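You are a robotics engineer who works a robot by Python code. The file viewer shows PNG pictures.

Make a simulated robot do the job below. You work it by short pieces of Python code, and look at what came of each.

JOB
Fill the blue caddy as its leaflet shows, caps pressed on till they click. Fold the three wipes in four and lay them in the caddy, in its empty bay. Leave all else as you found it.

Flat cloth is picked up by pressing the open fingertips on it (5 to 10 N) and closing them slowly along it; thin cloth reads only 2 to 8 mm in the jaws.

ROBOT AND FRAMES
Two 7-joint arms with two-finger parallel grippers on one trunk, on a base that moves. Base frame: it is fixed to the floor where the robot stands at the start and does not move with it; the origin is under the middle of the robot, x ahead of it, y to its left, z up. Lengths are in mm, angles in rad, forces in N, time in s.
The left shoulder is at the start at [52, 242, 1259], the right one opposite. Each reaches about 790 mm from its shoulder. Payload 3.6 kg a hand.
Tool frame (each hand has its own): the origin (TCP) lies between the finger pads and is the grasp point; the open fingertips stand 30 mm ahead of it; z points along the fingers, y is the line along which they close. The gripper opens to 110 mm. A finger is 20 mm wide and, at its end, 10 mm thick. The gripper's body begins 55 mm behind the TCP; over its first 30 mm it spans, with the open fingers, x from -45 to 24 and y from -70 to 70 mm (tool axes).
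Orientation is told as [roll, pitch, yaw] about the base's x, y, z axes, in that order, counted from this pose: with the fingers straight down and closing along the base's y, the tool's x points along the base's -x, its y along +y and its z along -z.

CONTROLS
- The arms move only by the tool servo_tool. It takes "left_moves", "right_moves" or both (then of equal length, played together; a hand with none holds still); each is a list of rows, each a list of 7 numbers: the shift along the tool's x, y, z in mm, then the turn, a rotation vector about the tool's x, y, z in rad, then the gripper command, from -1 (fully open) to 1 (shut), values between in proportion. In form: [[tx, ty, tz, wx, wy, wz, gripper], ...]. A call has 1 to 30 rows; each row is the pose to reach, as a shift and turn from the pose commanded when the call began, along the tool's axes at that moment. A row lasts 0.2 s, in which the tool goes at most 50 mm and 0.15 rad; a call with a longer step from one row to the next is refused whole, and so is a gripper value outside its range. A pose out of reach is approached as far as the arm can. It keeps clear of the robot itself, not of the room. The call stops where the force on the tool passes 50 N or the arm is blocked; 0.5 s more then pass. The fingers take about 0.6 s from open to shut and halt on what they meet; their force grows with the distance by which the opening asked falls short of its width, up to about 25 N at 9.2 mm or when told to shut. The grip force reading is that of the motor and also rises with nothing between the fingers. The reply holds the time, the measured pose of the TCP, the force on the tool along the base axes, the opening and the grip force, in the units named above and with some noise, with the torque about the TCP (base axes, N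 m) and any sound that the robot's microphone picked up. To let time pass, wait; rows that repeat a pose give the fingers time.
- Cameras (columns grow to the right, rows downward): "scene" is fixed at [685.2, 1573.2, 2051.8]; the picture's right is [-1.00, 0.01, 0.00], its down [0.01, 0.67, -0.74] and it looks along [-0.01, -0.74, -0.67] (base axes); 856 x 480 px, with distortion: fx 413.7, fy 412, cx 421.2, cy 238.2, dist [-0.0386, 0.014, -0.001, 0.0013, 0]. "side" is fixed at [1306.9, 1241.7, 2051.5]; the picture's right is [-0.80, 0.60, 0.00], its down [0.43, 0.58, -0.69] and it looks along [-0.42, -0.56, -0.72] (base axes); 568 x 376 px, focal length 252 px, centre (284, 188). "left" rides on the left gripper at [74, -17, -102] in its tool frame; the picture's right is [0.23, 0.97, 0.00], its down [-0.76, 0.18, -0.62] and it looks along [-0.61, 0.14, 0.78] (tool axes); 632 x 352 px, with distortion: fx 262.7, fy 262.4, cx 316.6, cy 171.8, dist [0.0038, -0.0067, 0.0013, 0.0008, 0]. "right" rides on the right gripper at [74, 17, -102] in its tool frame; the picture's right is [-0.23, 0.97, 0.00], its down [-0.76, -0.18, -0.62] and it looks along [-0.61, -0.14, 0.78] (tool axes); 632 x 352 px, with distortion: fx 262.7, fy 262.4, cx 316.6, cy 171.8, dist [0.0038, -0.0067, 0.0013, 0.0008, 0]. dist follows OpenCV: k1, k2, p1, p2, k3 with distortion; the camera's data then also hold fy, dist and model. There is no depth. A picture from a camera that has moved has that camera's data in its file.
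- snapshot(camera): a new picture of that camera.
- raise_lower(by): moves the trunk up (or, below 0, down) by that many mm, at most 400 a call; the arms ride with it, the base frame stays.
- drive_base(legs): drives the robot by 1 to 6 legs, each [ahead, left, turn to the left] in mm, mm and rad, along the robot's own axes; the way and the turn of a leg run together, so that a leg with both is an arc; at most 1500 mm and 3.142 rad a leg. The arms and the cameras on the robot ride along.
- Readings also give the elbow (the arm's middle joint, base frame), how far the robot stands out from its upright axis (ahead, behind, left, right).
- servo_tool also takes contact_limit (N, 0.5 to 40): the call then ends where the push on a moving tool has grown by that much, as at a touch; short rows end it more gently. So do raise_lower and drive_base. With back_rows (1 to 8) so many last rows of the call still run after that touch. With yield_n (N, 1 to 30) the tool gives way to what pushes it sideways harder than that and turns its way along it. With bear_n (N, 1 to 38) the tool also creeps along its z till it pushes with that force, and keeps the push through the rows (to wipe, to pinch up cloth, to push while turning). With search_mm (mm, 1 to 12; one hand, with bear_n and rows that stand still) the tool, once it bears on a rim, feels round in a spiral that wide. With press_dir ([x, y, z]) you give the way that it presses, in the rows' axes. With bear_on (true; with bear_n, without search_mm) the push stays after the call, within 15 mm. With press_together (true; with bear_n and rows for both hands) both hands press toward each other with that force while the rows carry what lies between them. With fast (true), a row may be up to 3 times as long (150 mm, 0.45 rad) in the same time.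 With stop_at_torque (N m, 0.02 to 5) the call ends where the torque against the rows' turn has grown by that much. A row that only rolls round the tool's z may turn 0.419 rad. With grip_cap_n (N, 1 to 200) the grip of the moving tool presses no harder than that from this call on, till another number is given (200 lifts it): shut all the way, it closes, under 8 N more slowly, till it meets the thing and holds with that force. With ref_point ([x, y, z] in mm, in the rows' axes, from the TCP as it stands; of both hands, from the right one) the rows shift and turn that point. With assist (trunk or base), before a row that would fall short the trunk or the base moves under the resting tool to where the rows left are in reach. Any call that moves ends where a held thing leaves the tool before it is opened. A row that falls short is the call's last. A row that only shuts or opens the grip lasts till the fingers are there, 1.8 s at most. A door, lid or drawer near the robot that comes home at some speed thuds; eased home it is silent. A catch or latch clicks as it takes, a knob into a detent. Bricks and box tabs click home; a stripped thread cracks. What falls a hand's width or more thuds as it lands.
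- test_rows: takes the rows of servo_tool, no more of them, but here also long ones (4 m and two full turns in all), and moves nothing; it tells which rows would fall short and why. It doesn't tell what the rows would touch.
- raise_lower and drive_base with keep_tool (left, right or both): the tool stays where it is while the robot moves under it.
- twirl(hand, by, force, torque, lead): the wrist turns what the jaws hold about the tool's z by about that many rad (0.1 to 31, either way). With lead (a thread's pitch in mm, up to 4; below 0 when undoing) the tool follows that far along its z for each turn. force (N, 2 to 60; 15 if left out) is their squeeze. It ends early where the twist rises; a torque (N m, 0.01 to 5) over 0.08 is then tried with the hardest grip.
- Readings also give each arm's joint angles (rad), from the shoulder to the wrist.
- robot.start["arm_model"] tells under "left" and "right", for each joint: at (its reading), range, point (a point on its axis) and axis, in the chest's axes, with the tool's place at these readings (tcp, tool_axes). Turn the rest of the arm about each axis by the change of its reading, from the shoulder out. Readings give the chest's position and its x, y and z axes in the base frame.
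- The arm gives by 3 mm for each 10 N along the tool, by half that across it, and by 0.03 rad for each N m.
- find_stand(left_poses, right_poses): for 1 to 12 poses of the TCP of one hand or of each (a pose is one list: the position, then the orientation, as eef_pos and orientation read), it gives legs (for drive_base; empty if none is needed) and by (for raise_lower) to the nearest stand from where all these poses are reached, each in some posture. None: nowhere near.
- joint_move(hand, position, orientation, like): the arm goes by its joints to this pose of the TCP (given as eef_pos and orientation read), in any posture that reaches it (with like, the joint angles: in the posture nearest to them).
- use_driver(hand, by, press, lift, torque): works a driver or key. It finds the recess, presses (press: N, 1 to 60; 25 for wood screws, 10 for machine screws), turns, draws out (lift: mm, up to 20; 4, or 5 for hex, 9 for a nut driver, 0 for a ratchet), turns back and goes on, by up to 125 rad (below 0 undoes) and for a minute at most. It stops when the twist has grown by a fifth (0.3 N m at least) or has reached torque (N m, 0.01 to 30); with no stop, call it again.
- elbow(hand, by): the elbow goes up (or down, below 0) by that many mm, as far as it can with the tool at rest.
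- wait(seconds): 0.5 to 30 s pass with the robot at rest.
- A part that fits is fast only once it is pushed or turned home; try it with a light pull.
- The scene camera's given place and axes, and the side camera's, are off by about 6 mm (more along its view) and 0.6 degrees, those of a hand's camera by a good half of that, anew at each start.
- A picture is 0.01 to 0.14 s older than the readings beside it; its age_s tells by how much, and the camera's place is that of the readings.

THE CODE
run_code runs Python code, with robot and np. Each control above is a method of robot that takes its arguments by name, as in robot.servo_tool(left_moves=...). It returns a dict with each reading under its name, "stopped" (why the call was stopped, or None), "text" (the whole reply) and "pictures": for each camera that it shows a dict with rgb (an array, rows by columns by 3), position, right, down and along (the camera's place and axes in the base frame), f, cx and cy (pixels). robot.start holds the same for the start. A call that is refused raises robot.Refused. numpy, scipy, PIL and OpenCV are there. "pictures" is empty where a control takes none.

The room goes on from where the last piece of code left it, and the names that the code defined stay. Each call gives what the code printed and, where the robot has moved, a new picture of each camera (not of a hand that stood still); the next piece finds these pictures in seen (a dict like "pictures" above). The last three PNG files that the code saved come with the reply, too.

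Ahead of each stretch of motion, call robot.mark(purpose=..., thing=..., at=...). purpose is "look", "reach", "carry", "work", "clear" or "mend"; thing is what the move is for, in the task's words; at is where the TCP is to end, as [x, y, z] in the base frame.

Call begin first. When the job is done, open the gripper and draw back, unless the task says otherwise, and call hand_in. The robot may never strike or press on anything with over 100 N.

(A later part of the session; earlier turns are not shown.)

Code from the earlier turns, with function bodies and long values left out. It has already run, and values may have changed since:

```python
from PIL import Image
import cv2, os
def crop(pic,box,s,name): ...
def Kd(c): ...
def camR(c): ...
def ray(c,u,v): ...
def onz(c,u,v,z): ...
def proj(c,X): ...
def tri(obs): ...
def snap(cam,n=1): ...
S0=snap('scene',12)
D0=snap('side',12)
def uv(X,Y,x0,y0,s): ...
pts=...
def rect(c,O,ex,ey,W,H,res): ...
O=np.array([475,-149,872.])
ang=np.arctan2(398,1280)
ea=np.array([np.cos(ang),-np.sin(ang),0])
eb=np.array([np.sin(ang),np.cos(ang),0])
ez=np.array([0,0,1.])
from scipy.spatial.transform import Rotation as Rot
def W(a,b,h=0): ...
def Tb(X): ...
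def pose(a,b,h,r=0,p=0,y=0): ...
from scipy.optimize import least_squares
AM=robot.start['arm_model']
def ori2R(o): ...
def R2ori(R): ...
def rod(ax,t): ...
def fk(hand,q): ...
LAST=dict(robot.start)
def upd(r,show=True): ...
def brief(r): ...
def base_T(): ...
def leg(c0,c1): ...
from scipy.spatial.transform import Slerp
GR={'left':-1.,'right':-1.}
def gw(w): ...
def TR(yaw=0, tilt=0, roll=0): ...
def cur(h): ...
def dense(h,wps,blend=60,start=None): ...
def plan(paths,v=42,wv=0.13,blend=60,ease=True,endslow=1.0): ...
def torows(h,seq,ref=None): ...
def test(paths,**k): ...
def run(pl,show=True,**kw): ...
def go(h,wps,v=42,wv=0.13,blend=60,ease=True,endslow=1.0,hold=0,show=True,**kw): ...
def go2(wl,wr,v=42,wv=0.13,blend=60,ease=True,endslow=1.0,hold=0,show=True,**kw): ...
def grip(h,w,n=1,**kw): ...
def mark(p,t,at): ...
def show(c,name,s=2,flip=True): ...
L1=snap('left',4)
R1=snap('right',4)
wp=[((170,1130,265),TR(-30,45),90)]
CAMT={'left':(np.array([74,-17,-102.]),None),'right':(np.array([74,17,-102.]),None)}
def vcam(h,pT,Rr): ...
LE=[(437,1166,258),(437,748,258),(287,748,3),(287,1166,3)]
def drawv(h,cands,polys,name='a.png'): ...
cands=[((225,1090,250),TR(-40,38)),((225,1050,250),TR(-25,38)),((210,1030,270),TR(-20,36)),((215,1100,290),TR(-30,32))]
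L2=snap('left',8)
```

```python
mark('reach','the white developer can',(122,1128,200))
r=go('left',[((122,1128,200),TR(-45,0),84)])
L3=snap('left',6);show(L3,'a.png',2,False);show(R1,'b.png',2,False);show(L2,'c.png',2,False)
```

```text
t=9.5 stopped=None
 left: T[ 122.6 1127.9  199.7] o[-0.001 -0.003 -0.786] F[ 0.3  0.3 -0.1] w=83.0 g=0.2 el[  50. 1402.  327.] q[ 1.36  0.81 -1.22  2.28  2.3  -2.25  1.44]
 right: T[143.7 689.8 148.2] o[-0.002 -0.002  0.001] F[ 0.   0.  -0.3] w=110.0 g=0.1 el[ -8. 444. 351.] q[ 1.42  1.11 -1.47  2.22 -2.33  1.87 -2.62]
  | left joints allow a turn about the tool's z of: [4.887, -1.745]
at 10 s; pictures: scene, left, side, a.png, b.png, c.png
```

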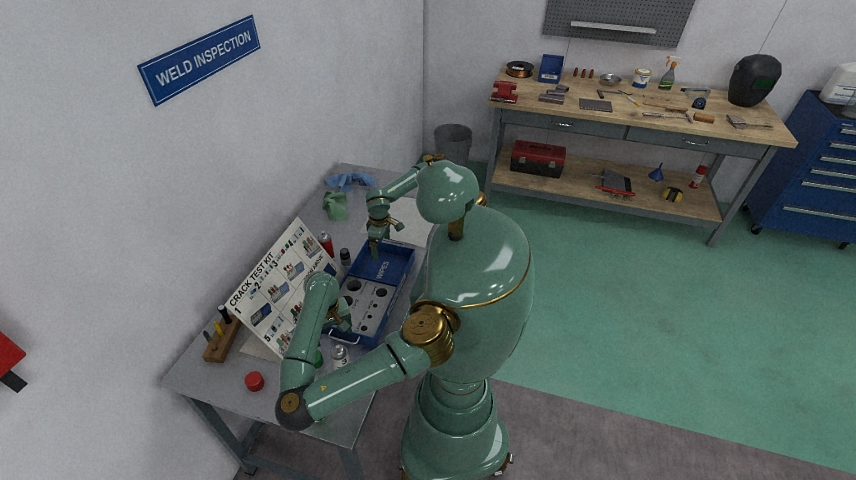

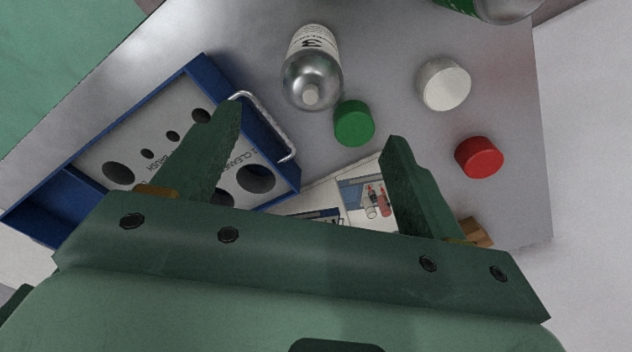

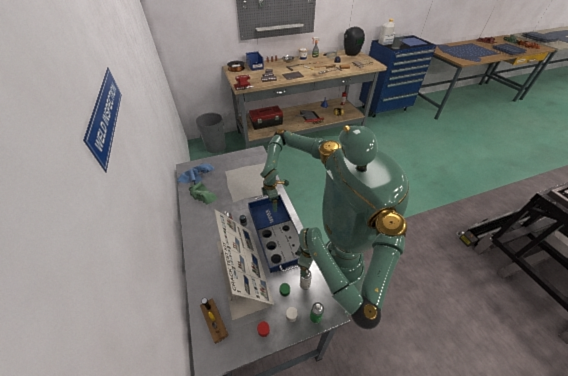

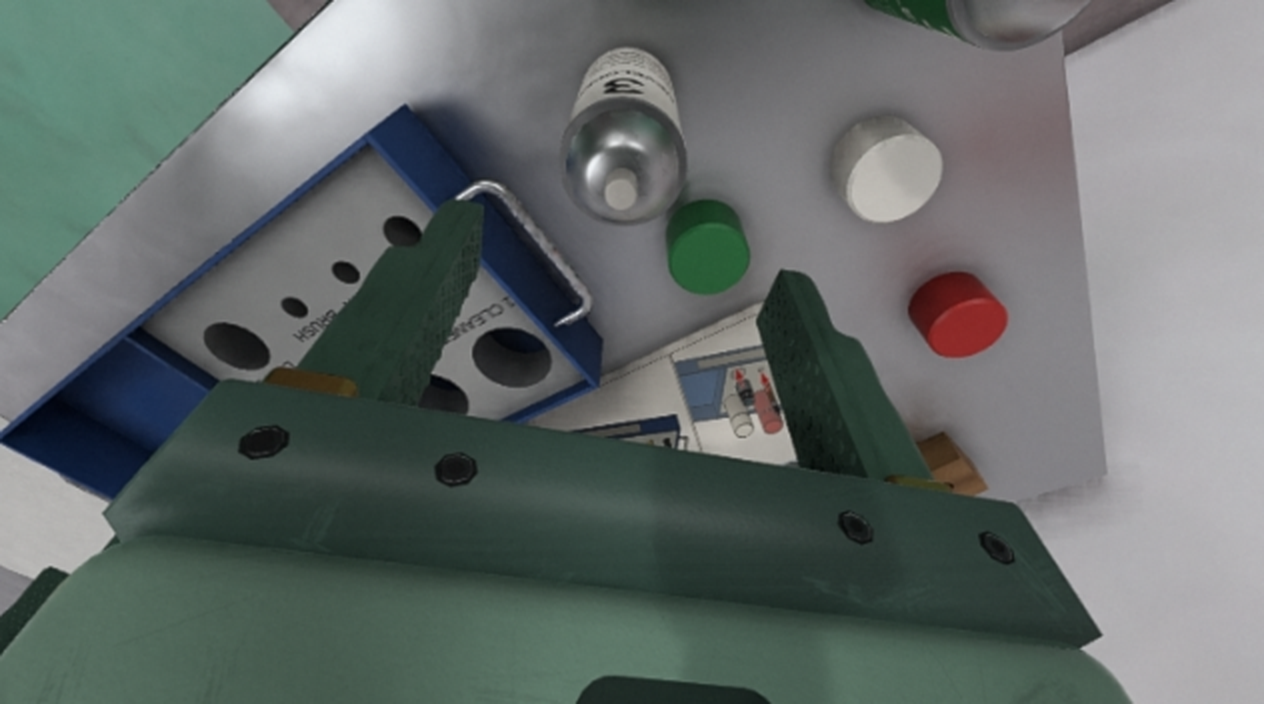

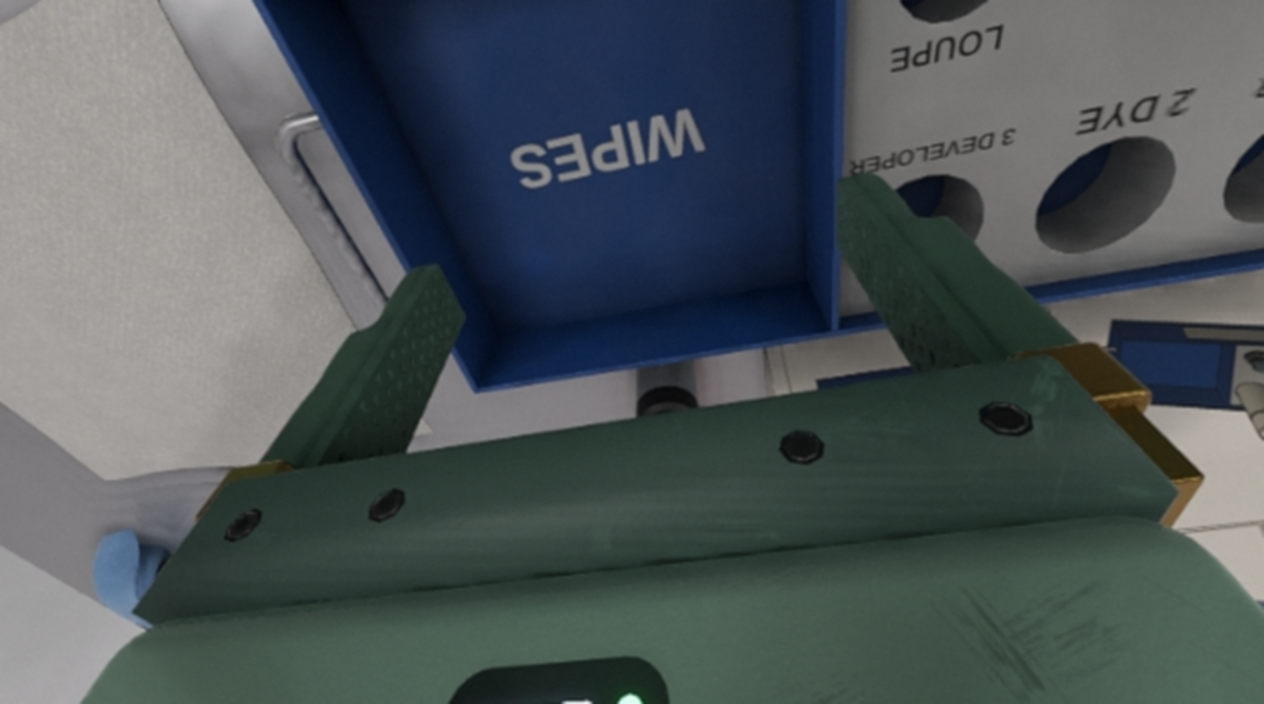

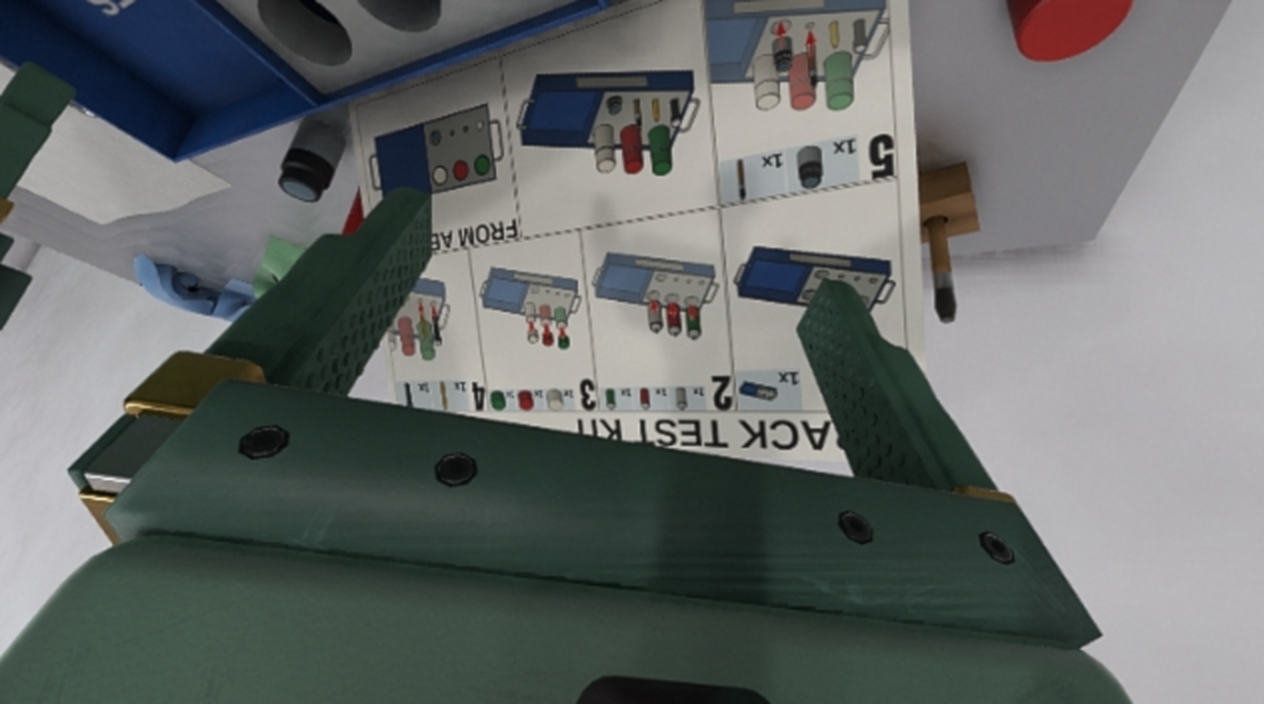

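```python
def toolcam(h):
    c=dict(robot.start['pictures'][h]);t,Rc=CAMT[h];c.update(position=t,right=Rc[:,0],down=Rc[:,1],along=Rc[:,2]);return c
def zoom(c,box,s,marks=(),lines=()):
    im=Image.fromarray(c['rgb']).crop(box);im=np.array(im.resize((im.width*s,im.height*s),Image.BICUBIC))
    f=lambda p:((np.array(p)-box[:2]+.5)*s-.5)
    for p in marks: q=f(p);cv2.drawMarker(im,(int(round(q[0])),int(round(q[1]))),(255,255,0),cv2.MARKER_CROSS,9,1)
    for l in lines: cv2.polylines(im,[(f(l)*16).round().astype(np.int32)],False,(255,0,255),1,cv2.LINE_AA,4)
    return im
def gam(c,g=0.6):
    d=dict(c);d['rgb']=(255*(c['rgb']/255.)**g).astype(np.uint8);return d
def fing(h,w):
    out=[]
    for s in(-1,1):
        out.append(proj(toolcam(h),[(10,s*w/2,-40),(10,s*w/2,30),(-10,s*w/2,30),(-10,s*w/2,-40)]))
        out.append(proj(toolcam(h),[(10,s*w/2,30),(10,s*(w/2+10),30),(10,s*(w/2+10),5)]))
    return out
Image.fromarray(np.vstack([zoom(gam(L1),(130,80,490,250),4,lines=fing('left',110)),zoom(gam(L3),(130,80,490,250),4,lines=fing('left',83))])).save('a.png')
Image.fromarray(zoom(gam(R1),(140,70,500,240),4,lines=fing('right',110))).save('b.png')
```

```text
at 10 s; pictures: a.png, b.png
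```

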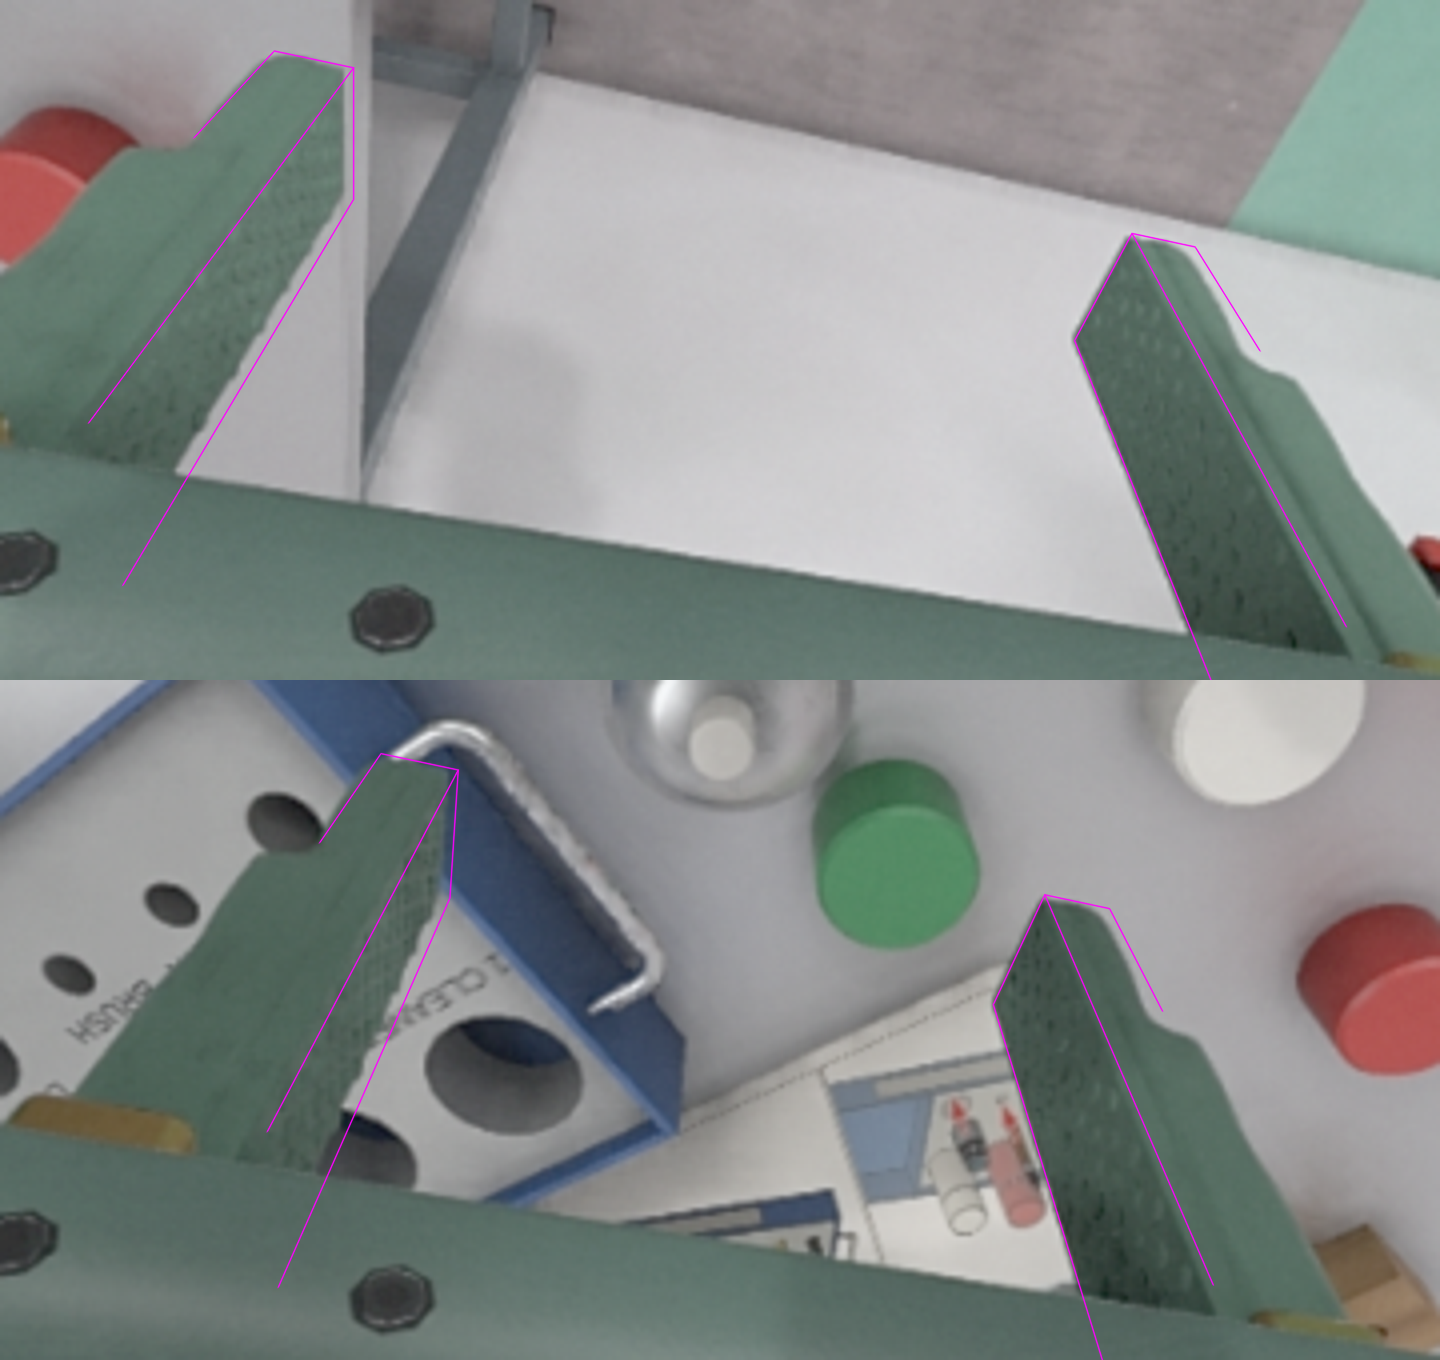

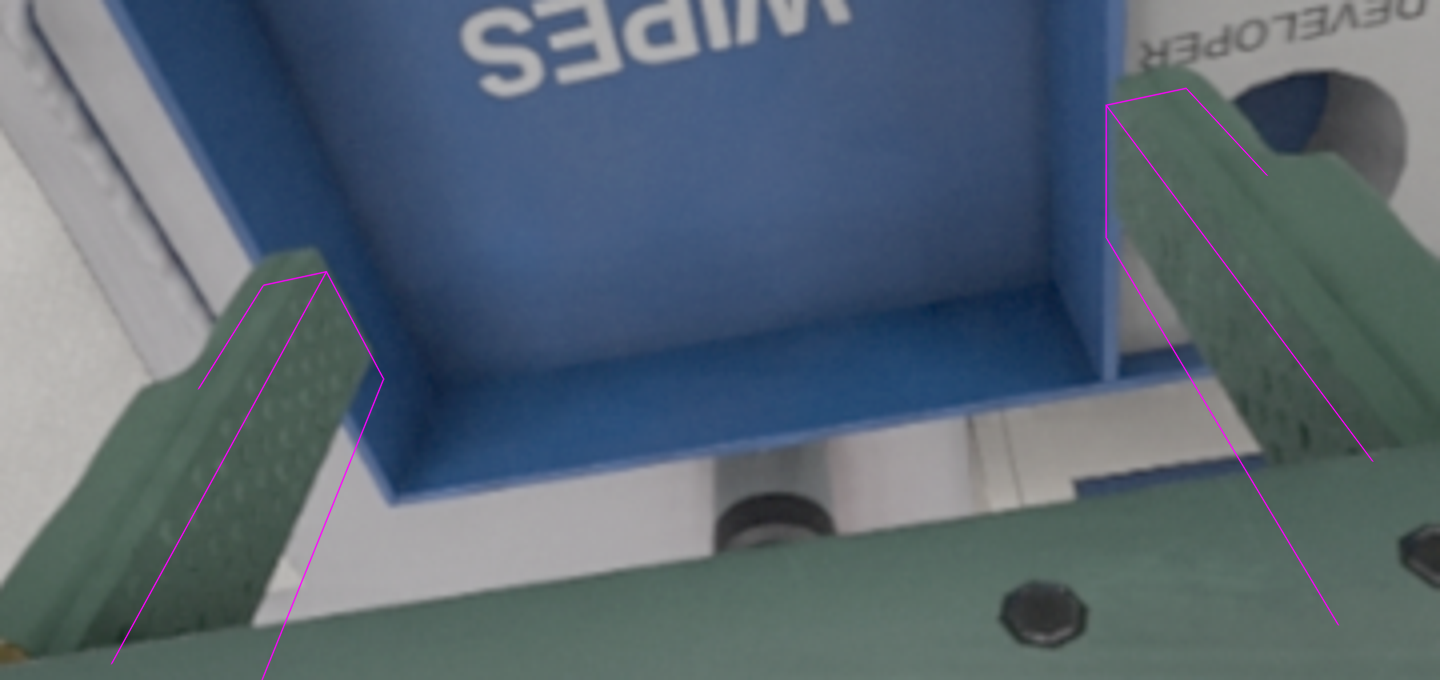

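```python
from scipy.ndimage import map_coordinates, gaussian_filter1d
def circ(c,ctr,rad,search=5,sign=0,arc=None,it=3,chan=None):
    ctr=np.array(ctr,float);img=c['rgb'].astype(float)
    for k in range(it):
        th=np.linspace(0,2*np.pi,72,endpoint=False) if arc is None else np.radians(np.linspace(arc[0],arc[1],60))
        rs=np.arange(-search,search+.01,.2)+rad;rs=rs[rs>0.5]
        A=ctr[0]+np.cos(th)[:,None]*rs;B=ctr[1]+np.sin(th)[:,None]*rs
        Pn=O+A[...,None]*ea+B[...,None]*eb+ctr[2]*ez
        p=proj(c,Pn.reshape(-1,3));ok=((p[:,0]>0)&(p[:,1]>0)&(p[:,0]<img.shape[1]-1)&(p[:,1]<img.shape[0]-1)).reshape(A.shape).all(1)
        v=np.stack([map_coordinates(img[...,j],[p[:,1],p[:,0]],order=3,mode='nearest').reshape(A.shape) for j in range(3)],-1)
        g=gaussian_filter1d(v,2,axis=1,order=1)
        gg=np.linalg.norm(g,axis=2) if sign==0 else sign*g.sum(2)
        j=gg.argmax(1);w=gg.max(1);ok&=(w>.3*np.median(w[ok]))&(j>0)&(j<len(rs)-1)
        E=np.stack([A[np.arange(len(th)),j],B[np.arange(len(th)),j]],1)[ok]
        s=least_squares(lambda x:np.linalg.norm(E-x[:2],axis=1)-x[2],[*ctr[:2],rad],loss='cauchy',f_scale=.4)
        ctr[:2]=s.x[:2];rad=s.x[2];search=max(2.5,search*.6)
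    return ctr,rad,float(np.median(np.abs(s.fun))),len(E)
def circ_line(c,ctr,rad):
    th=np.linspace(0,2*np.pi,50);return proj(c,[W(ctr[0]+rad*np.cos(t),ctr[1]+rad*np.sin(t),ctr[2]) for t in th])
OBS=[]  # (picture name, feature, u, v)
PIC={'S0':('scene',S0),'D0':('side',D0),'L1':('left',L1),'L2':('left',L2),'L3':('left',L3),'R1':('right',R1)}
def addc(pn,feat,u,v,h,rad,**k):
    c=PIC[pn][1];ct=Tb(onz(c,u,v,O[2]+h));ct,rr,e,n=circ(c,ct,rad,**k);p=proj(c,W(*ct))[0]
    OBS.append((pn,feat,*p));print(pn,feat,ct.round(1),round(rr,2),round(e,2),n);return circ_line(c,ct,rr)
HR={'h1':26,'h2':26,'h3':26,'hloupe':20,'hb':8,'hc':8,'hlamp':12}
LN={k:[] for k in PIC}
for k,rr in HR.items():
    LN['S0'].append(addc('S0',k,*uv(*pts[k][0],150,150,4),45,rr,sign=1))
    LN['D0'].append(addc('D0',k,*uv(*pts[k][1],160,135,5),45,rr,sign=1))
for k,p in {'h1':(511,357),'hloupe':(237,346),'hb':(293,307),'hc':(345,272),'hlamp':(403,231)}.items():
    LN['L3'].append(addc('L3',k,*uv(*p,0,0,2),45,HR[k],sign=1))
LN['R1'].append(addc('R1','h2',*uv(1104,194,0,0,2),45,26,sign=1))
LN['L2'].append(addc('L2','h3',*uv(304,22,0,0,2),45,26,sign=1))
for k,p in {'greencap':(709,258),'whitecap':(894,180),'redcap':(963,322)}.items():
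    LN['L3'].append(addc('L3',k,*uv(*p,0,0,2),36,25))
Image.fromarray(zoom(L3,(0,0,632,260),2,lines=LN['L3'])).save('a.png')
Image.fromarray(np.hstack([zoom(S0,(305,230,425,350),6,lines=LN['S0']),zoom(D0,(235,190,325,280),8,lines=LN['D0'])])).save('b.png')
Image.fromarray(np.vstack([zoom(gam(L2),(0,0,320,130),4,lines=LN['L2']),zoom(gam(R1),(312,0,632,190),4,lines=LN['R1'])])).save('c.png')
```

```text
S0 h1 [214.3 967.2  45. ] 27.17 0.27 67
D0 h1 [215.  982.7  45. ] 25.74 0.28 72
S0 h2 [214.2 889.8  45. ] 27.11 0.29 71
D0 h2 [215.4 905.   45. ] 25.61 0.3 72
S0 h3 [214.2 811.5  45. ] 27.09 0.4 67
D0 h3 [215.8 828.4  45. ] 25.54 0.3 72
S0 hloupe [106.7 813.4  45. ] 20.73 0.31 72
D0 hloupe [108.8 828.8  45. ] 19.17 0.31 72
S0 hb [106.7 876.5  45. ] 7.8 0.28 72
D0 hb [108.4 891.4  45. ] 6.09 0.31 72
S0 hc [106.5 926.4  45. ] 7.45 0.27 72
D0 hc [108.3 940.7  45. ] 6.04 0.12 72
S0 hlamp [106.9 976.7  45. ] 10.65 0.1 72
D0 hlamp [107.9 989.9  45. ] 8.78 0.35 72
L3 h1 [199.9 986.2  45. ] 25.12 0.11 72
L3 hloupe [100.7 844.7  45. ] 19.19 0.1 72
L3 hb [100.7 902.3  45. ] 7.36 0.09 72
L3 hc [100.9 948.   45. ] 7.36 0.1 72
L3 hlamp [100.7 993.8  45. ] 9.97 0.08 50
R1 h2 [197.6 874.1  45. ] 25.05 0.1 72
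L2 h3 [204.4 839.1  45. ] 25.19 0.11 47
L3 greencap [ 207.2 1124.2   36. ] 23.37 0.11 72
L3 whitecap [ 215.5 1226.6   36. ] 23.37 0.1 72
L3 redcap [ 337.2 1240.    36. ] 23.42 0.18 72
at 10 s; pictures: a.png, b.png, c.png
```

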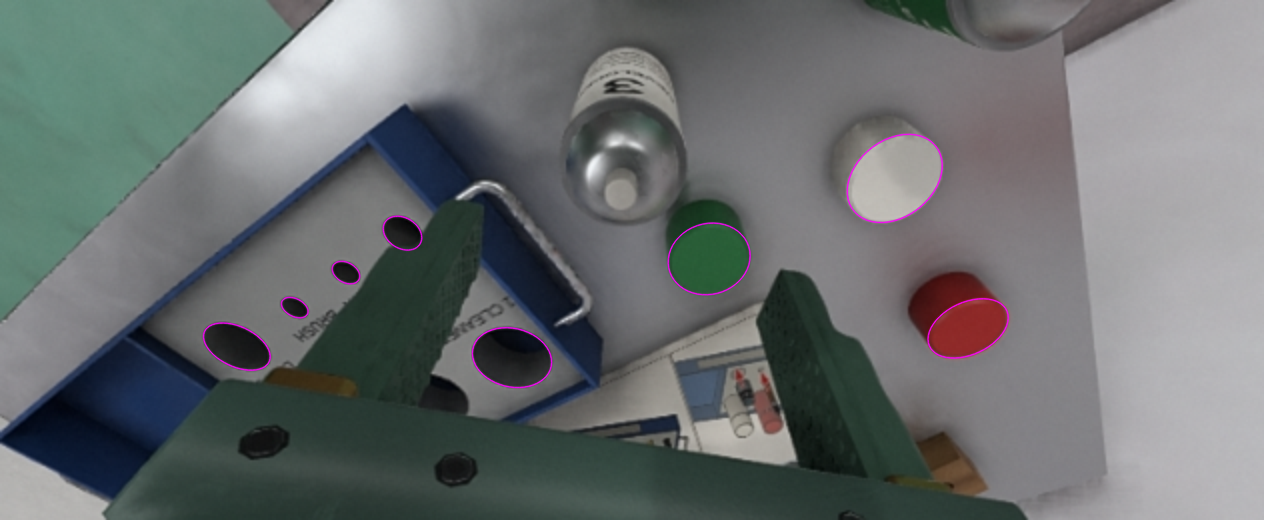

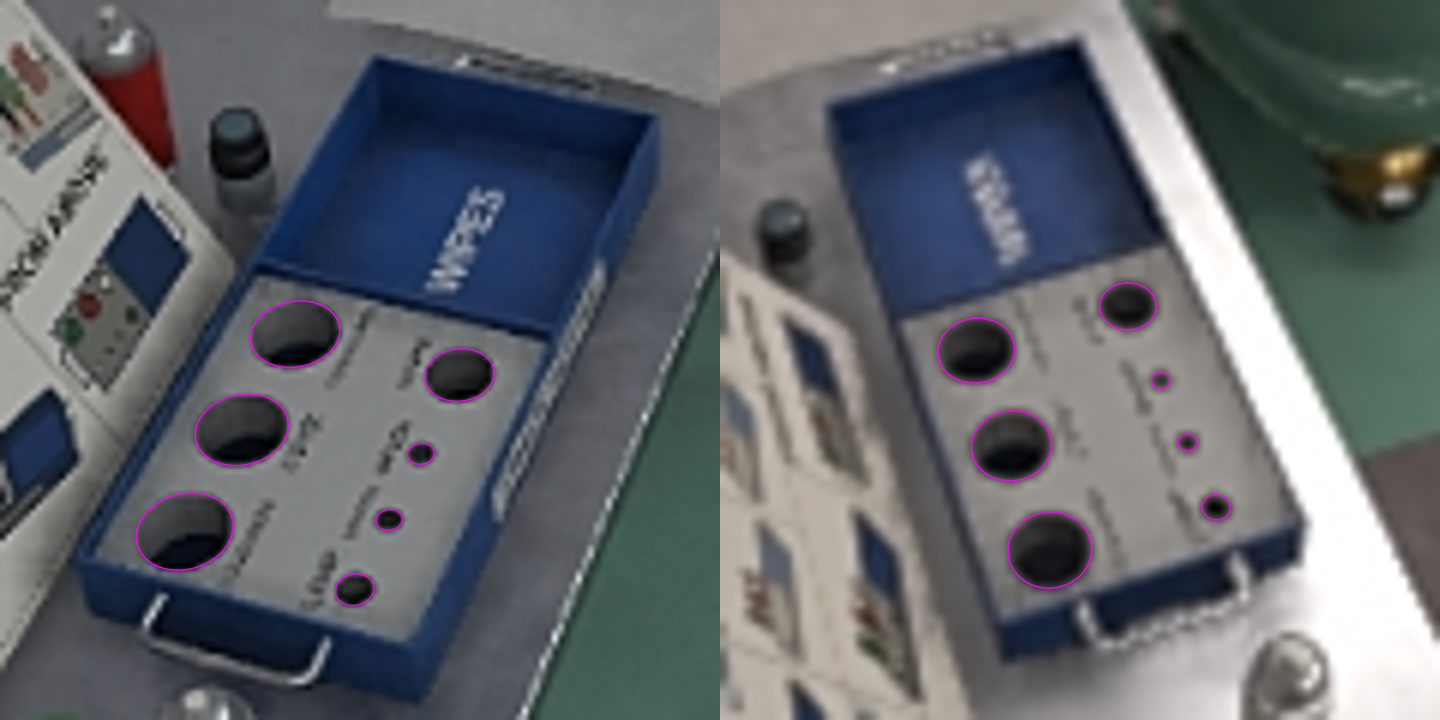

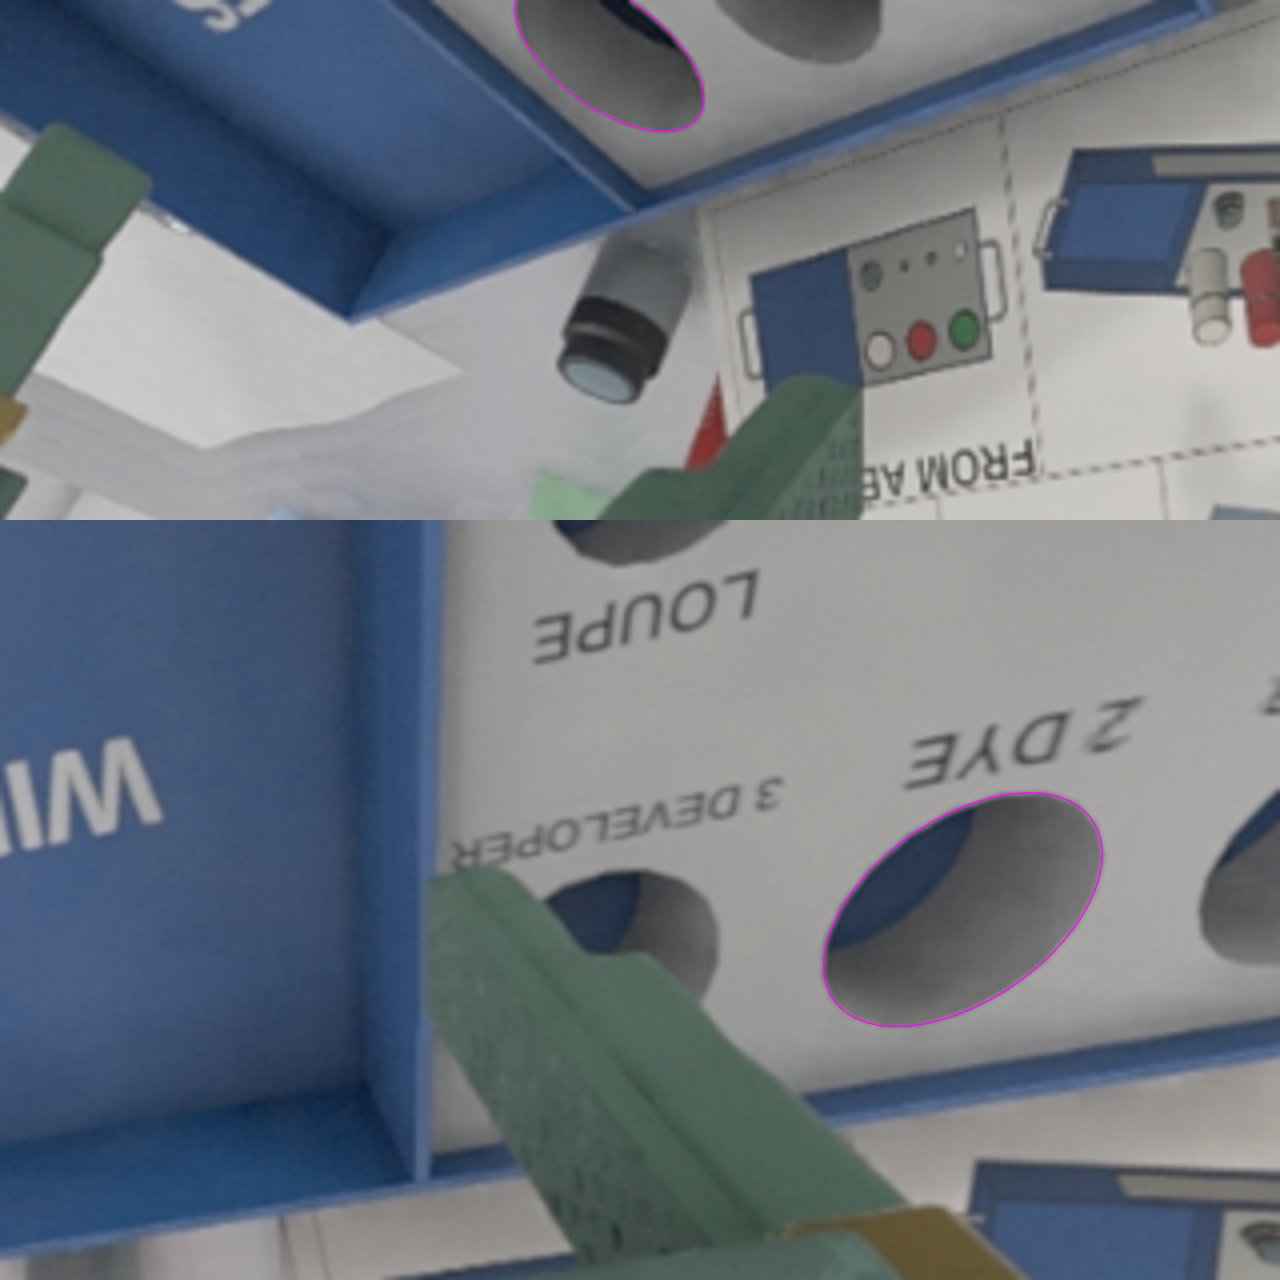

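```python
def addp(pn,feat,X,Y,x0=0,y0=0,s=1): OBS.append((pn,feat,*uv(X,Y,x0,y0,s)))
for k in ['tab_far_front','tab_far_back','tab_near_front','wipe_a','wipe_b','wipe_c','wipe_d','redcap','whitecap','greencap','can3top','can1top','can2top','loupe','lamp','yellow','brush','leaf_top_far','leaf_top_near','leaf_bot_near','leaf_foot_near']:
    addp('S0',k,*pts[k][0],150,150,4);addp('D0',k,*pts[k][1],160,135,5)
addp('S0','tab_near_back',42,941,150,150,4)
for k,p in {'cfb':(376,56),'cff':(659,114),'cnb':(76,556),'cnf':(421,655),'cnf0':(418,704),'cnb0':(86,612),'cdb':(254,266)}.items(): addp('S0',k,*p,305,230,6)
for k,p in {'cfb':(106,107),'cff':(362,39),'cnf':(588,522),'cnb':(275,628)}.items(): addp('D0',k,*p,235,190,8)
for k,p in {'cfb':(352,322),'cdb':(637,213),'cnb':(1212,18),'wipe_d':(461,370),'loupe':(597,375)}.items(): addp('L2',k,*p,0,0,4)
for k,p in {'tab_near_back':(1096,240),'brush':(948,319),'g1':(721,208)}.items(): addp('L2',k,*p,0,0,2)
addp('S0','g1',463,747,215,205,7)
addp('R1','cfb',474,392,0,0,2);addp('R1','wipe_d',431,432,0,0,2);addp('R1','cdb',423,666,312,0,4)
for k,p in {'cnf':(368,135),'cnf0':(406,105),'cnb':(599,386),'cnb0':(602,338),'tab_near_back':(1107,473),'can3top':(621,192)}.items(): addp('L3',k,*p,0,0,2)
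addc('L1','whitecap',104,25,15,25);addp('L1','lamp',22,252)
FO=[('left',(10,-55,30),uv(343,68,130,80,4)),('left',(-10,-55,30),uv(342,197,130,80,4)),('left',(10,55,30),uv(1130,236,130,80,4)),('left',(-10,55,30),uv(1074,341,130,80,4)),
('left',(10,-41.5,30),uv(449,88,130,80,4)),('left',(-10,-41.5,30),uv(440,215,130,80,4)),('left',(10,41.5,30),uv(1043,217,130,80,4)),('left',(-10,41.5,30),uv(993,323,130,80,4)),
('right',(10,-55,30),uv(317,247,140,70,4)),('right',(-10,-55,30),uv(371,353,140,70,4)),('right',(10,55,30),uv(1116,75,140,70,4)),('right',(-10,55,30),uv(1119,206,140,70,4))]
CAL={k:np.zeros(6) for k in('scene','side','left','right')}
def fix(c,cam,x=None,dp=None):
    x=CAL[cam] if x is None else x
    d=dict(c);M=camR(c);u_,_,vt=np.linalg.svd(M);M=u_@vt;d['position']=c['position']+M@x[:3];M=M@Rot.from_rotvec(x[3:]/1000).as_matrix()
    if dp is not None: d['position']=d['position']+dp[:3];M=Rot.from_rotvec(dp[3:]/1000).as_matrix()@M
    d.update(right=M[:,0],down=M[:,1],along=M[:,2]);return d
GROUPS=[['h1','h2','h3','hloupe','hb','hc','hlamp'],['redcap','whitecap','greencap'],['cfb','cff','cnb','cnf','cdb'],['tab_far_front','tab_far_back','tab_near_front','tab_near_back','cnf0','cnb0'],['can1top','can2top','can3top']]
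F3={};DP={}
def BA(verbose=True):
    feats=sorted({o[1] for o in OBS});cams=list(CAL);hp=[p for p in PIC if PIC[p][0] in('left','right')]
    X0=[]
    for f in feats:
        ob=[(fix(PIC[o[0]][1],PIC[o[0]][0]),o[2],o[3]) for o in OBS if o[1]==f]
        X0.append(F3[f] if f in F3 else tri(ob)[0] if len(ob)>1 else onz(*ob[0],900))
    x0=np.r_[np.concatenate([CAL[c] for c in cams]),np.concatenate([DP.get(p,np.zeros(6)) for p in hp]),np.ravel(X0)]
    by={p:[o for o in OBS if o[0]==p] for p in PIC}
    def res(x,parts=False):
        cal={c:x[6*i:6*i+6] for i,c in enumerate(cams)};dp={p:x[24+6*i:30+6*i] for i,p in enumerate(hp)}
        X=dict(zip(feats,x[24+6*len(hp):].reshape(-1,3)));r=[];rr={}
        for p,ob in by.items():
            if not ob: continue
            c=fix(PIC[p][1],PIC[p][0],cal[PIC[p][0]],dp.get(p))
            e=proj(c,[X[o[1]] for o in ob])-np.array([o[2:] for o in ob]);rr[p]=e
            sg=np.array([.25 if o[1][0]=='h' else .6 for o in ob])[:,None]
            r.append((e/sg).ravel())
        for h in('left','right'):
            fo=[f for f in FO if f[0]==h];e=proj(fix(toolcam(h),h,cal[h]),[f[1] for f in fo])-np.array([f[2] for f in fo]);r.append(e.ravel()/.6);rr[h]=e
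        for c in cams: r.append(cal[c]/(np.array([5,5,9,8,8,8]) if c in('scene','side') else np.array([2.5,2.5,3,5,5,5])))
        for p in hp: r.append(dp[p]/np.array([2,2,2,4,4,4]))
        for g in GROUPS:
            z=np.array([X[f][2] for f in g if f in X]);r.append((z-z.mean())/.5)
        return (cal,dp,X,rr) if parts else np.concatenate(r)
    s=least_squares(res,x0,loss='soft_l1',f_scale=2.,x_scale='jac',max_nfev=40)
    cal,dp,X,rr=res(s.x,True);CAL.update(cal);F3.update(X);DP.update(dp)
    if verbose:
        for c in cal: print(c,cal[c].round(1))
        for p in dp: print(p,dp[p].round(1))
        for p,e in rr.items():
            print(p,'rms',np.sqrt((e**2).mean()).round(2),[(o[1],x.round(1)) for o,x in zip(by.get(p,[]),e) if np.abs(x).max()>1.5])
        for f in feats: print(f,Tb(X[f]).round(1),end='; ')
BA()
```

```text
L1 whitecap [ 229.1 1233.1   15. ] 25.25 0.12 56
scene [-0.2  0.9  0.5 -9.1  1.4 -3.4]
side [ 0.1  0.4  3.8 -0.1 -1.3  7. ]
left [ 1.2 -0.4  1.7 -1.  -2.6 -2. ]
right [ 0.3  2.7  3.9 -2.9 -0.9 -3.1]
L1 [-0.1  0.3  0.2 -0.2 -0.3  0.5]
L2 [ 0.4 -0.1  0.3  0.6  1.4 -2.4]
L3 [-0.2  0.   1.  -1.6 -0.8  0.5]
R1 [-0.1 -0.2 -1.3 -2.1  1.3  1.8]
S0 rms 0.37 [('tab_near_back', array([-0.4, -1.5]))]
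D0 rms 0.19 []
L1 rms 0.05 []
L2 rms 0.29 []
L3 rms 0.17 []
R1 rms 0.24 []
left rms 0.41 []
right rms 0.75 []
brush [ 543.1 1191.4  105.9]; can1top [ 133.9 1274.1  120.6]; can2top [394.9 671.1 120.7]; can3top [ 119.  1124.2  120.6]; cdb [258.9 770.1  29.8]; cfb [259.8 568.4  29.4]; cff [ 55.6 569.1  29.5]; cnb [ 262.6 1009.4   29.5]; cnb0 [ 260.6 1011.   -22.4]; cnf [  57.  1009.3   29.5]; cnf0 [  57.3 1011.   -22.3]; g1 [ 353.2 1055.4  109.3]; greencap [ 222.6 1119.3   10.5]; h1 [215.  967.9  20.7]; h2 [214.9 889.3  20.6]; h3 [214.7 811.1  20.6]; hb [106.3 875.6  20.7]; hc [106.3 925.9  20.7]; hlamp [106.1 976.3  20.7]; hloupe [106.3 812.   20.7]; lamp [ 569.4 1082.4   87.3]; leaf_bot_near [ 291.1 1162.4  -14.9]; leaf_foot_near [ 480.4 1161.7  -14.9]; leaf_top_far [439.3 739.3 241.7]; leaf_top_near [ 442.5 1159.6  237.5]; loupe [313.9 672.3  40.1]; redcap [ 363.8 1246.1   10.5]; tab_far_back [657.4 -17.7 -22.3]; tab_far_front [ -2.9 -13.4 -22.3]; tab_near_back [ 655.1 1336.7  -22.3]; tab_near_front [-1.2000e+00  1.3377e+03 -2.2300e+01]; whitecap [ 231.4 1231.3   10.5]; wipe_a [334.3 183.4 -25.2]; wipe_b [ 30.7 189.5 -26.9]; wipe_c [ 33.5 487.3 -28.3]; wipe_d [336.4 485.  -22.6]; yellow [ 555.1 1137.8   83.9];
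at 10 s; pictures: none, as the robot has not moved
```

```python
O[2]=849.
def F(k): return Tb(F3[k])
def sn(cam,n=4): return fix(snap(cam,n),cam)
def cyl(c,a,b,prof): return [circ_line(c,(a,b,h),r) for h,r in prof]
c=fix(L3,'left')
for k in('h1','hloupe','hb','hlamp'): print(k,circ(c,F(k),HR[k],sign=1))
print(circ(c,F('greencap'),25))
for h in(108,112,116,120): print(circ(c,(119,1124,h),25,arc=(-150,60)))
print(circ(c,(119,1124,0),25,arc=(90,180)))
print(circ(c,(119,1124,143.6),5,search=2.5))
Image.fromarray(zoom(c,(260,10,380,130),8,lines=cyl(c,119,1124.2,[(0,25),(112,25),(143.6,5)]))).save('a.png')
s0=fix(S0,'scene')
Image.fromarray(zoom(s0,(280,330,370,430),10,lines=cyl(s0,119,1124.2,[(0,25),(112,25),(143.6,5)])+cyl(s0,133.9,1274.1,[(0,25),(112,25),(143.6,5)]))).save('b.png')
```

```text
h1 (array([213.8330075 , 969.33020774,  43.6790001 ]), np.float64(27.396396918269527), 0.12099302546801027, 72)
hloupe (array([105.72905984, 814.31768161,  43.68160677]), np.float64(21.00208824193085), 0.10528636460474061, 72)
hb (array([105.71582143, 877.45821792,  43.71021842]), np.float64(8.052543057911402), 0.09776425844049319, 72)
hlamp (array([105.6281275 , 977.59121446,  43.71977712]), np.float64(10.905184489879748), 0.09907378198040284, 50)
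(array([ 221.77370793, 1119.78151767,   33.46418252]), np.float64(25.481728722916582), 0.11067861974210835, 72)
(array([ 119.58442345, 1124.37514713,  108.        ]), np.float64(26.18312270281286), 0.6586726644119736, 59)
(array([ 118.47683759, 1125.86632742,  112.        ]), np.float64(26.17051919425114), 0.65564025643123, 60)
(array([ 119.41221175, 1123.98447702,  116.        ]), np.float64(25.51715088135338), 0.1090163102000048, 58)
(array([ 118.56745174, 1126.86140889,  120.        ]), np.float64(23.335033492525348), 0.4228439693253172, 57)
(array([ 122.39547798, 1121.79763203,    0.        ]), np.float64(26.827020154615838), 0.09468286938222725, 60)
(array([ 119.07416629, 1123.94623548,  143.6       ]), np.float64(5.64262527661021), 0.0854978731602718, 72)
at 10 s; pictures: a.png, b.png
```

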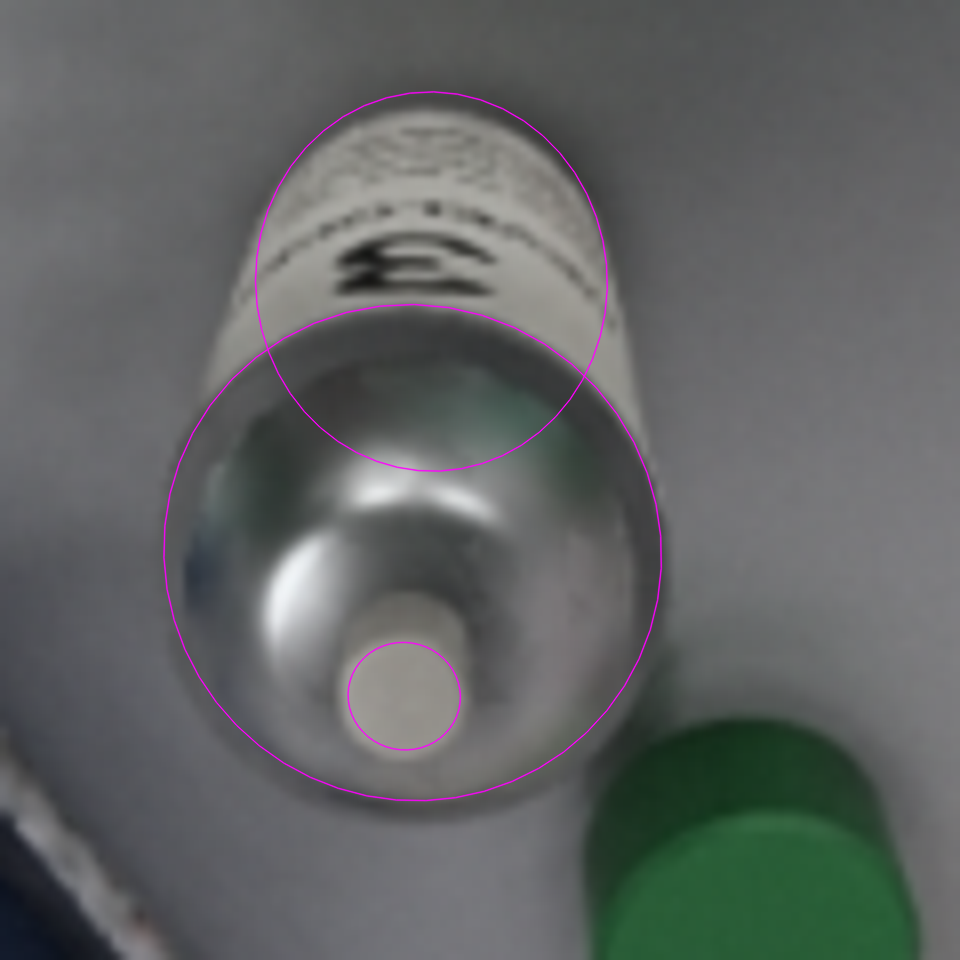

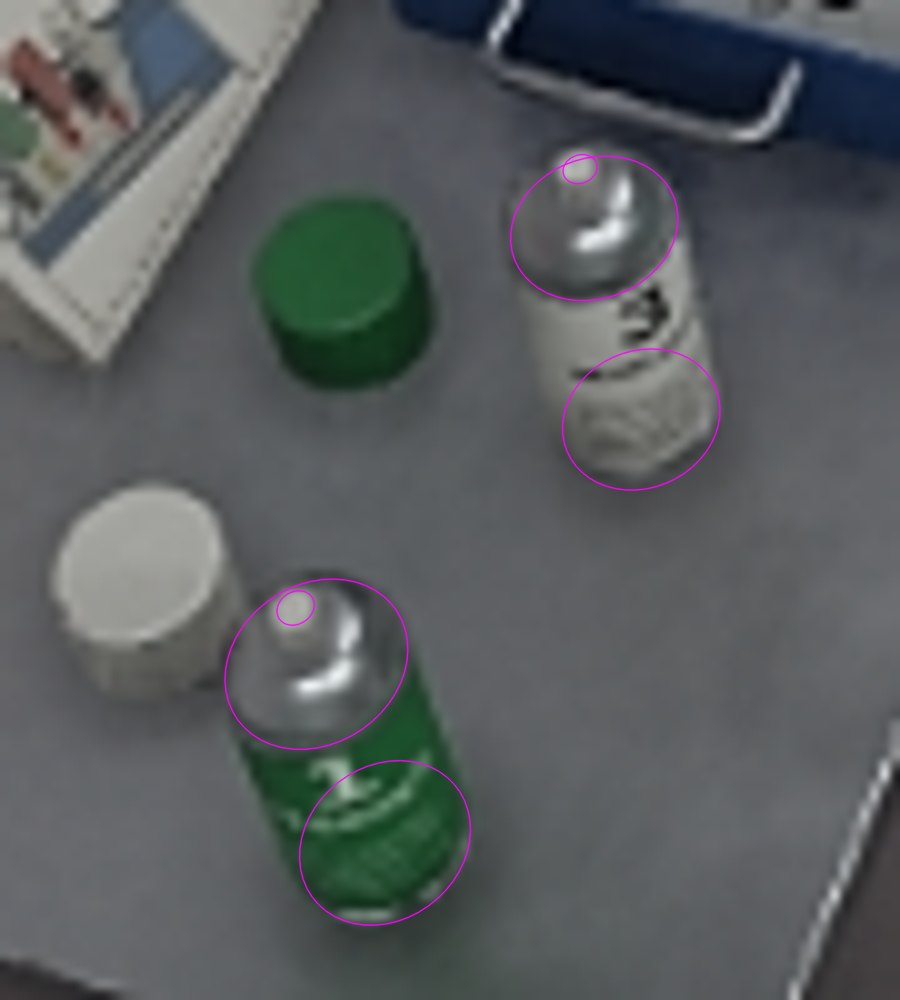

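```python
wl=[((119.3,1124,185),TR(-45,0),76),((119.3,1124,103),TR(-45,0),70)]
wr=[((270,672,215),TR(40,5),95),((393,664,213),TR(80,10),82)]
test({'left':wl,'right':wr})
```

```text
13 rows: right hand would fall short: row 5, 6, 7, 8, 9, 10, 11, 12, 13 (row 5: joint 3, 7 at its end (1 is at the shoulder); short by 20.0 mm and 0.105 rad; another posture of the arm reaches the last pose; with assist the robot looks for a place from which the rows are in reach)
at 10 s; pictures: scene, side
```

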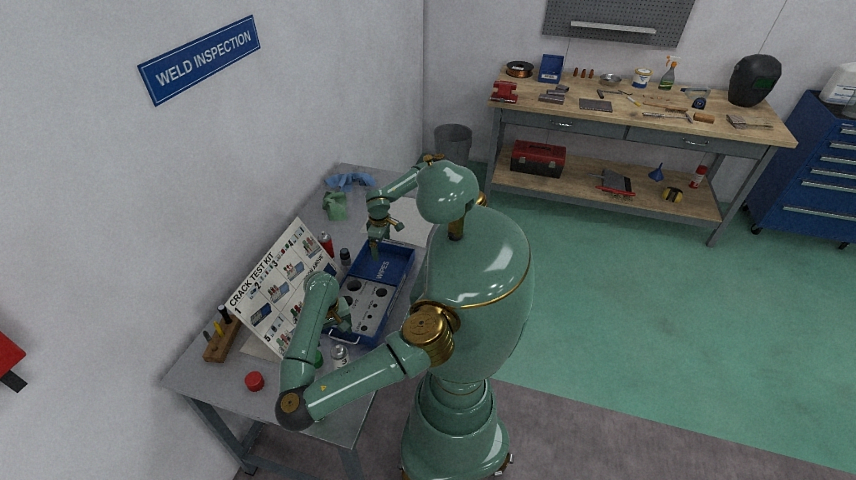

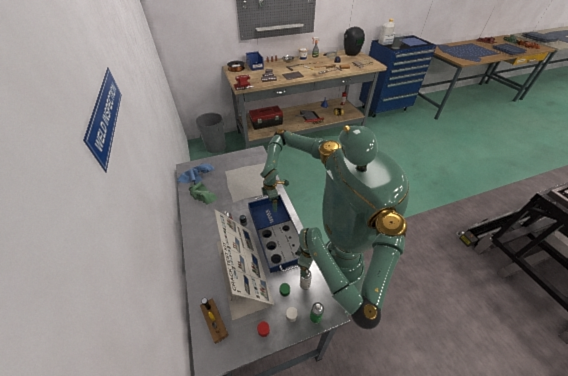

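```python
def chest(stand=None,dz=0):
    Cp=np.array(LAST['chest position'],float);CR=np.array(LAST['chest axes'],float).T
    if stand is None: return Cp+ez*dz,CR
    x,y,th=LAST['robot x, y, heading'];Rz=Rot.from_euler('z',stand[2]-ang-th).as_matrix()
    return Rz@(Cp-[x,y,0])+W(stand[0],stand[1],-O[2])+ez*dz,Rz@CR
def fkw(h,q,ch=None):
    Cp,CR=chest() if ch is None else ch;p,R,ps=fk(h,q);return CR@p+Cp,CR@R,ps@CR.T+Cp
def ik(h,pT,Rr,q0,ch=None,wq=.3,elb=None):
    rg=np.array(AM[h]['range']);tgt=W(*pT);ch=chest() if ch is None else ch
    def f(q):
        p,R,ps=fkw(h,q,ch);r=[(p-tgt),Rot.from_matrix(R@Rr.T).as_rotvec()*300,wq*(q-q0)]
        if elb is not None: r.append([.05*(ps[3][2]-O[2]-elb)])
        return np.concatenate(r)
    s=least_squares(f,np.clip(q0,rg[:,0]+.021,rg[:,1]-.021),bounds=(rg[:,0]+.02,rg[:,1]-.02),max_nfev=60);return s.x,np.linalg.norm(s.fun[:6])
def iks(h,pT,Rr,n=25,ch=None,elb=330):
    rg=np.array(AM[h]['range']);rng=np.random.default_rng(0);out=[]
    for i in range(n):
        q0=np.r_[LAST[h+'_joint angles'][:4],rng.uniform(-2.7,2.7,3)];q,e=ik(h,pT,Rr,q0,ch,wq=.02,elb=elb)
        if e<1.5 and not any(np.abs(q-o).max()<.4 for o in out): out.append(q)
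    return out
def bodypts(h,q,ch=None,w=110):
    p,R,ps=fkw(h,q,ch);t=CAMT[h][0]
    loc=[(x,s*(w/2+10),30) for x in(-10,10) for s in(-1,1)]+[(x,y,z) for x in(-45,24) for y in(-70,70) for z in(-55,-85)]+[t+[20,0,15],t+[20,0,-25]]
    return np.array([Tb(p+R@np.array(l)) for l in loc]),np.array([Tb(x) for x in ps]),Tb(p)
qr=np.array(LAST['right_joint angles'])
for pT,Rr in [((393,664,213),TR(80,10)),((395,671,103),TR(80,10)),((215,889,160),TR(80,10)),((280,600,260),TR(60,10))]:
    print(pT)
    for q in iks('right',pT,Rr): print('  ',q.round(2),Tb(fkw('right',q)[2][3]).round())
```

```text
(393, 664, 213)
   [ 1.3   0.44 -0.69  0.92  1.84 -2.28 -0.31] [109. 593. 330.]
   [ 1.33  0.47 -0.78  0.92 -2.84  2.23  1.23] [108. 587. 337.]
   [ 1.23  0.32 -0.36  0.92  2.84  2.5   0.92] [113. 622. 309.]
(395, 671, 103)
   [ 1.35  0.49 -1.3   0.78  1.96 -1.66 -0.65] [107. 588. 330.]
   [ 1.35  0.49 -1.3   0.78 -2.19  1.66  1.5 ] [107. 588. 330.]
   [ 1.08  0.21 -0.18  0.78  2.84  2.13  1.02] [101. 652. 266.]
(215, 889, 160)
   [ 1.36  0.5  -1.4   1.83  1.89 -1.79  0.46] [106. 587. 330.]
   [ 1.36  0.5  -1.4   1.83 -2.36  1.79  2.49] [106. 587. 330.]
   [ 0.84  0.23 -0.73  1.83  2.84  2.71  1.62] [ 57. 659. 201.]
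(280, 600, 260)
   [ 1.14  0.92 -0.69  1.62 -2.69  2.39  1.72] [ 18. 472. 330.]
   [-1.13  2.08  1.21  1.62 -1.8   1.62  2.13] [  0. 451. 461.]
   [ 1.14  0.92 -0.69  1.62  2.25 -2.39  0.38] [ 18. 472. 330.]
at 10 s; pictures: none, as the robot has not moved
```

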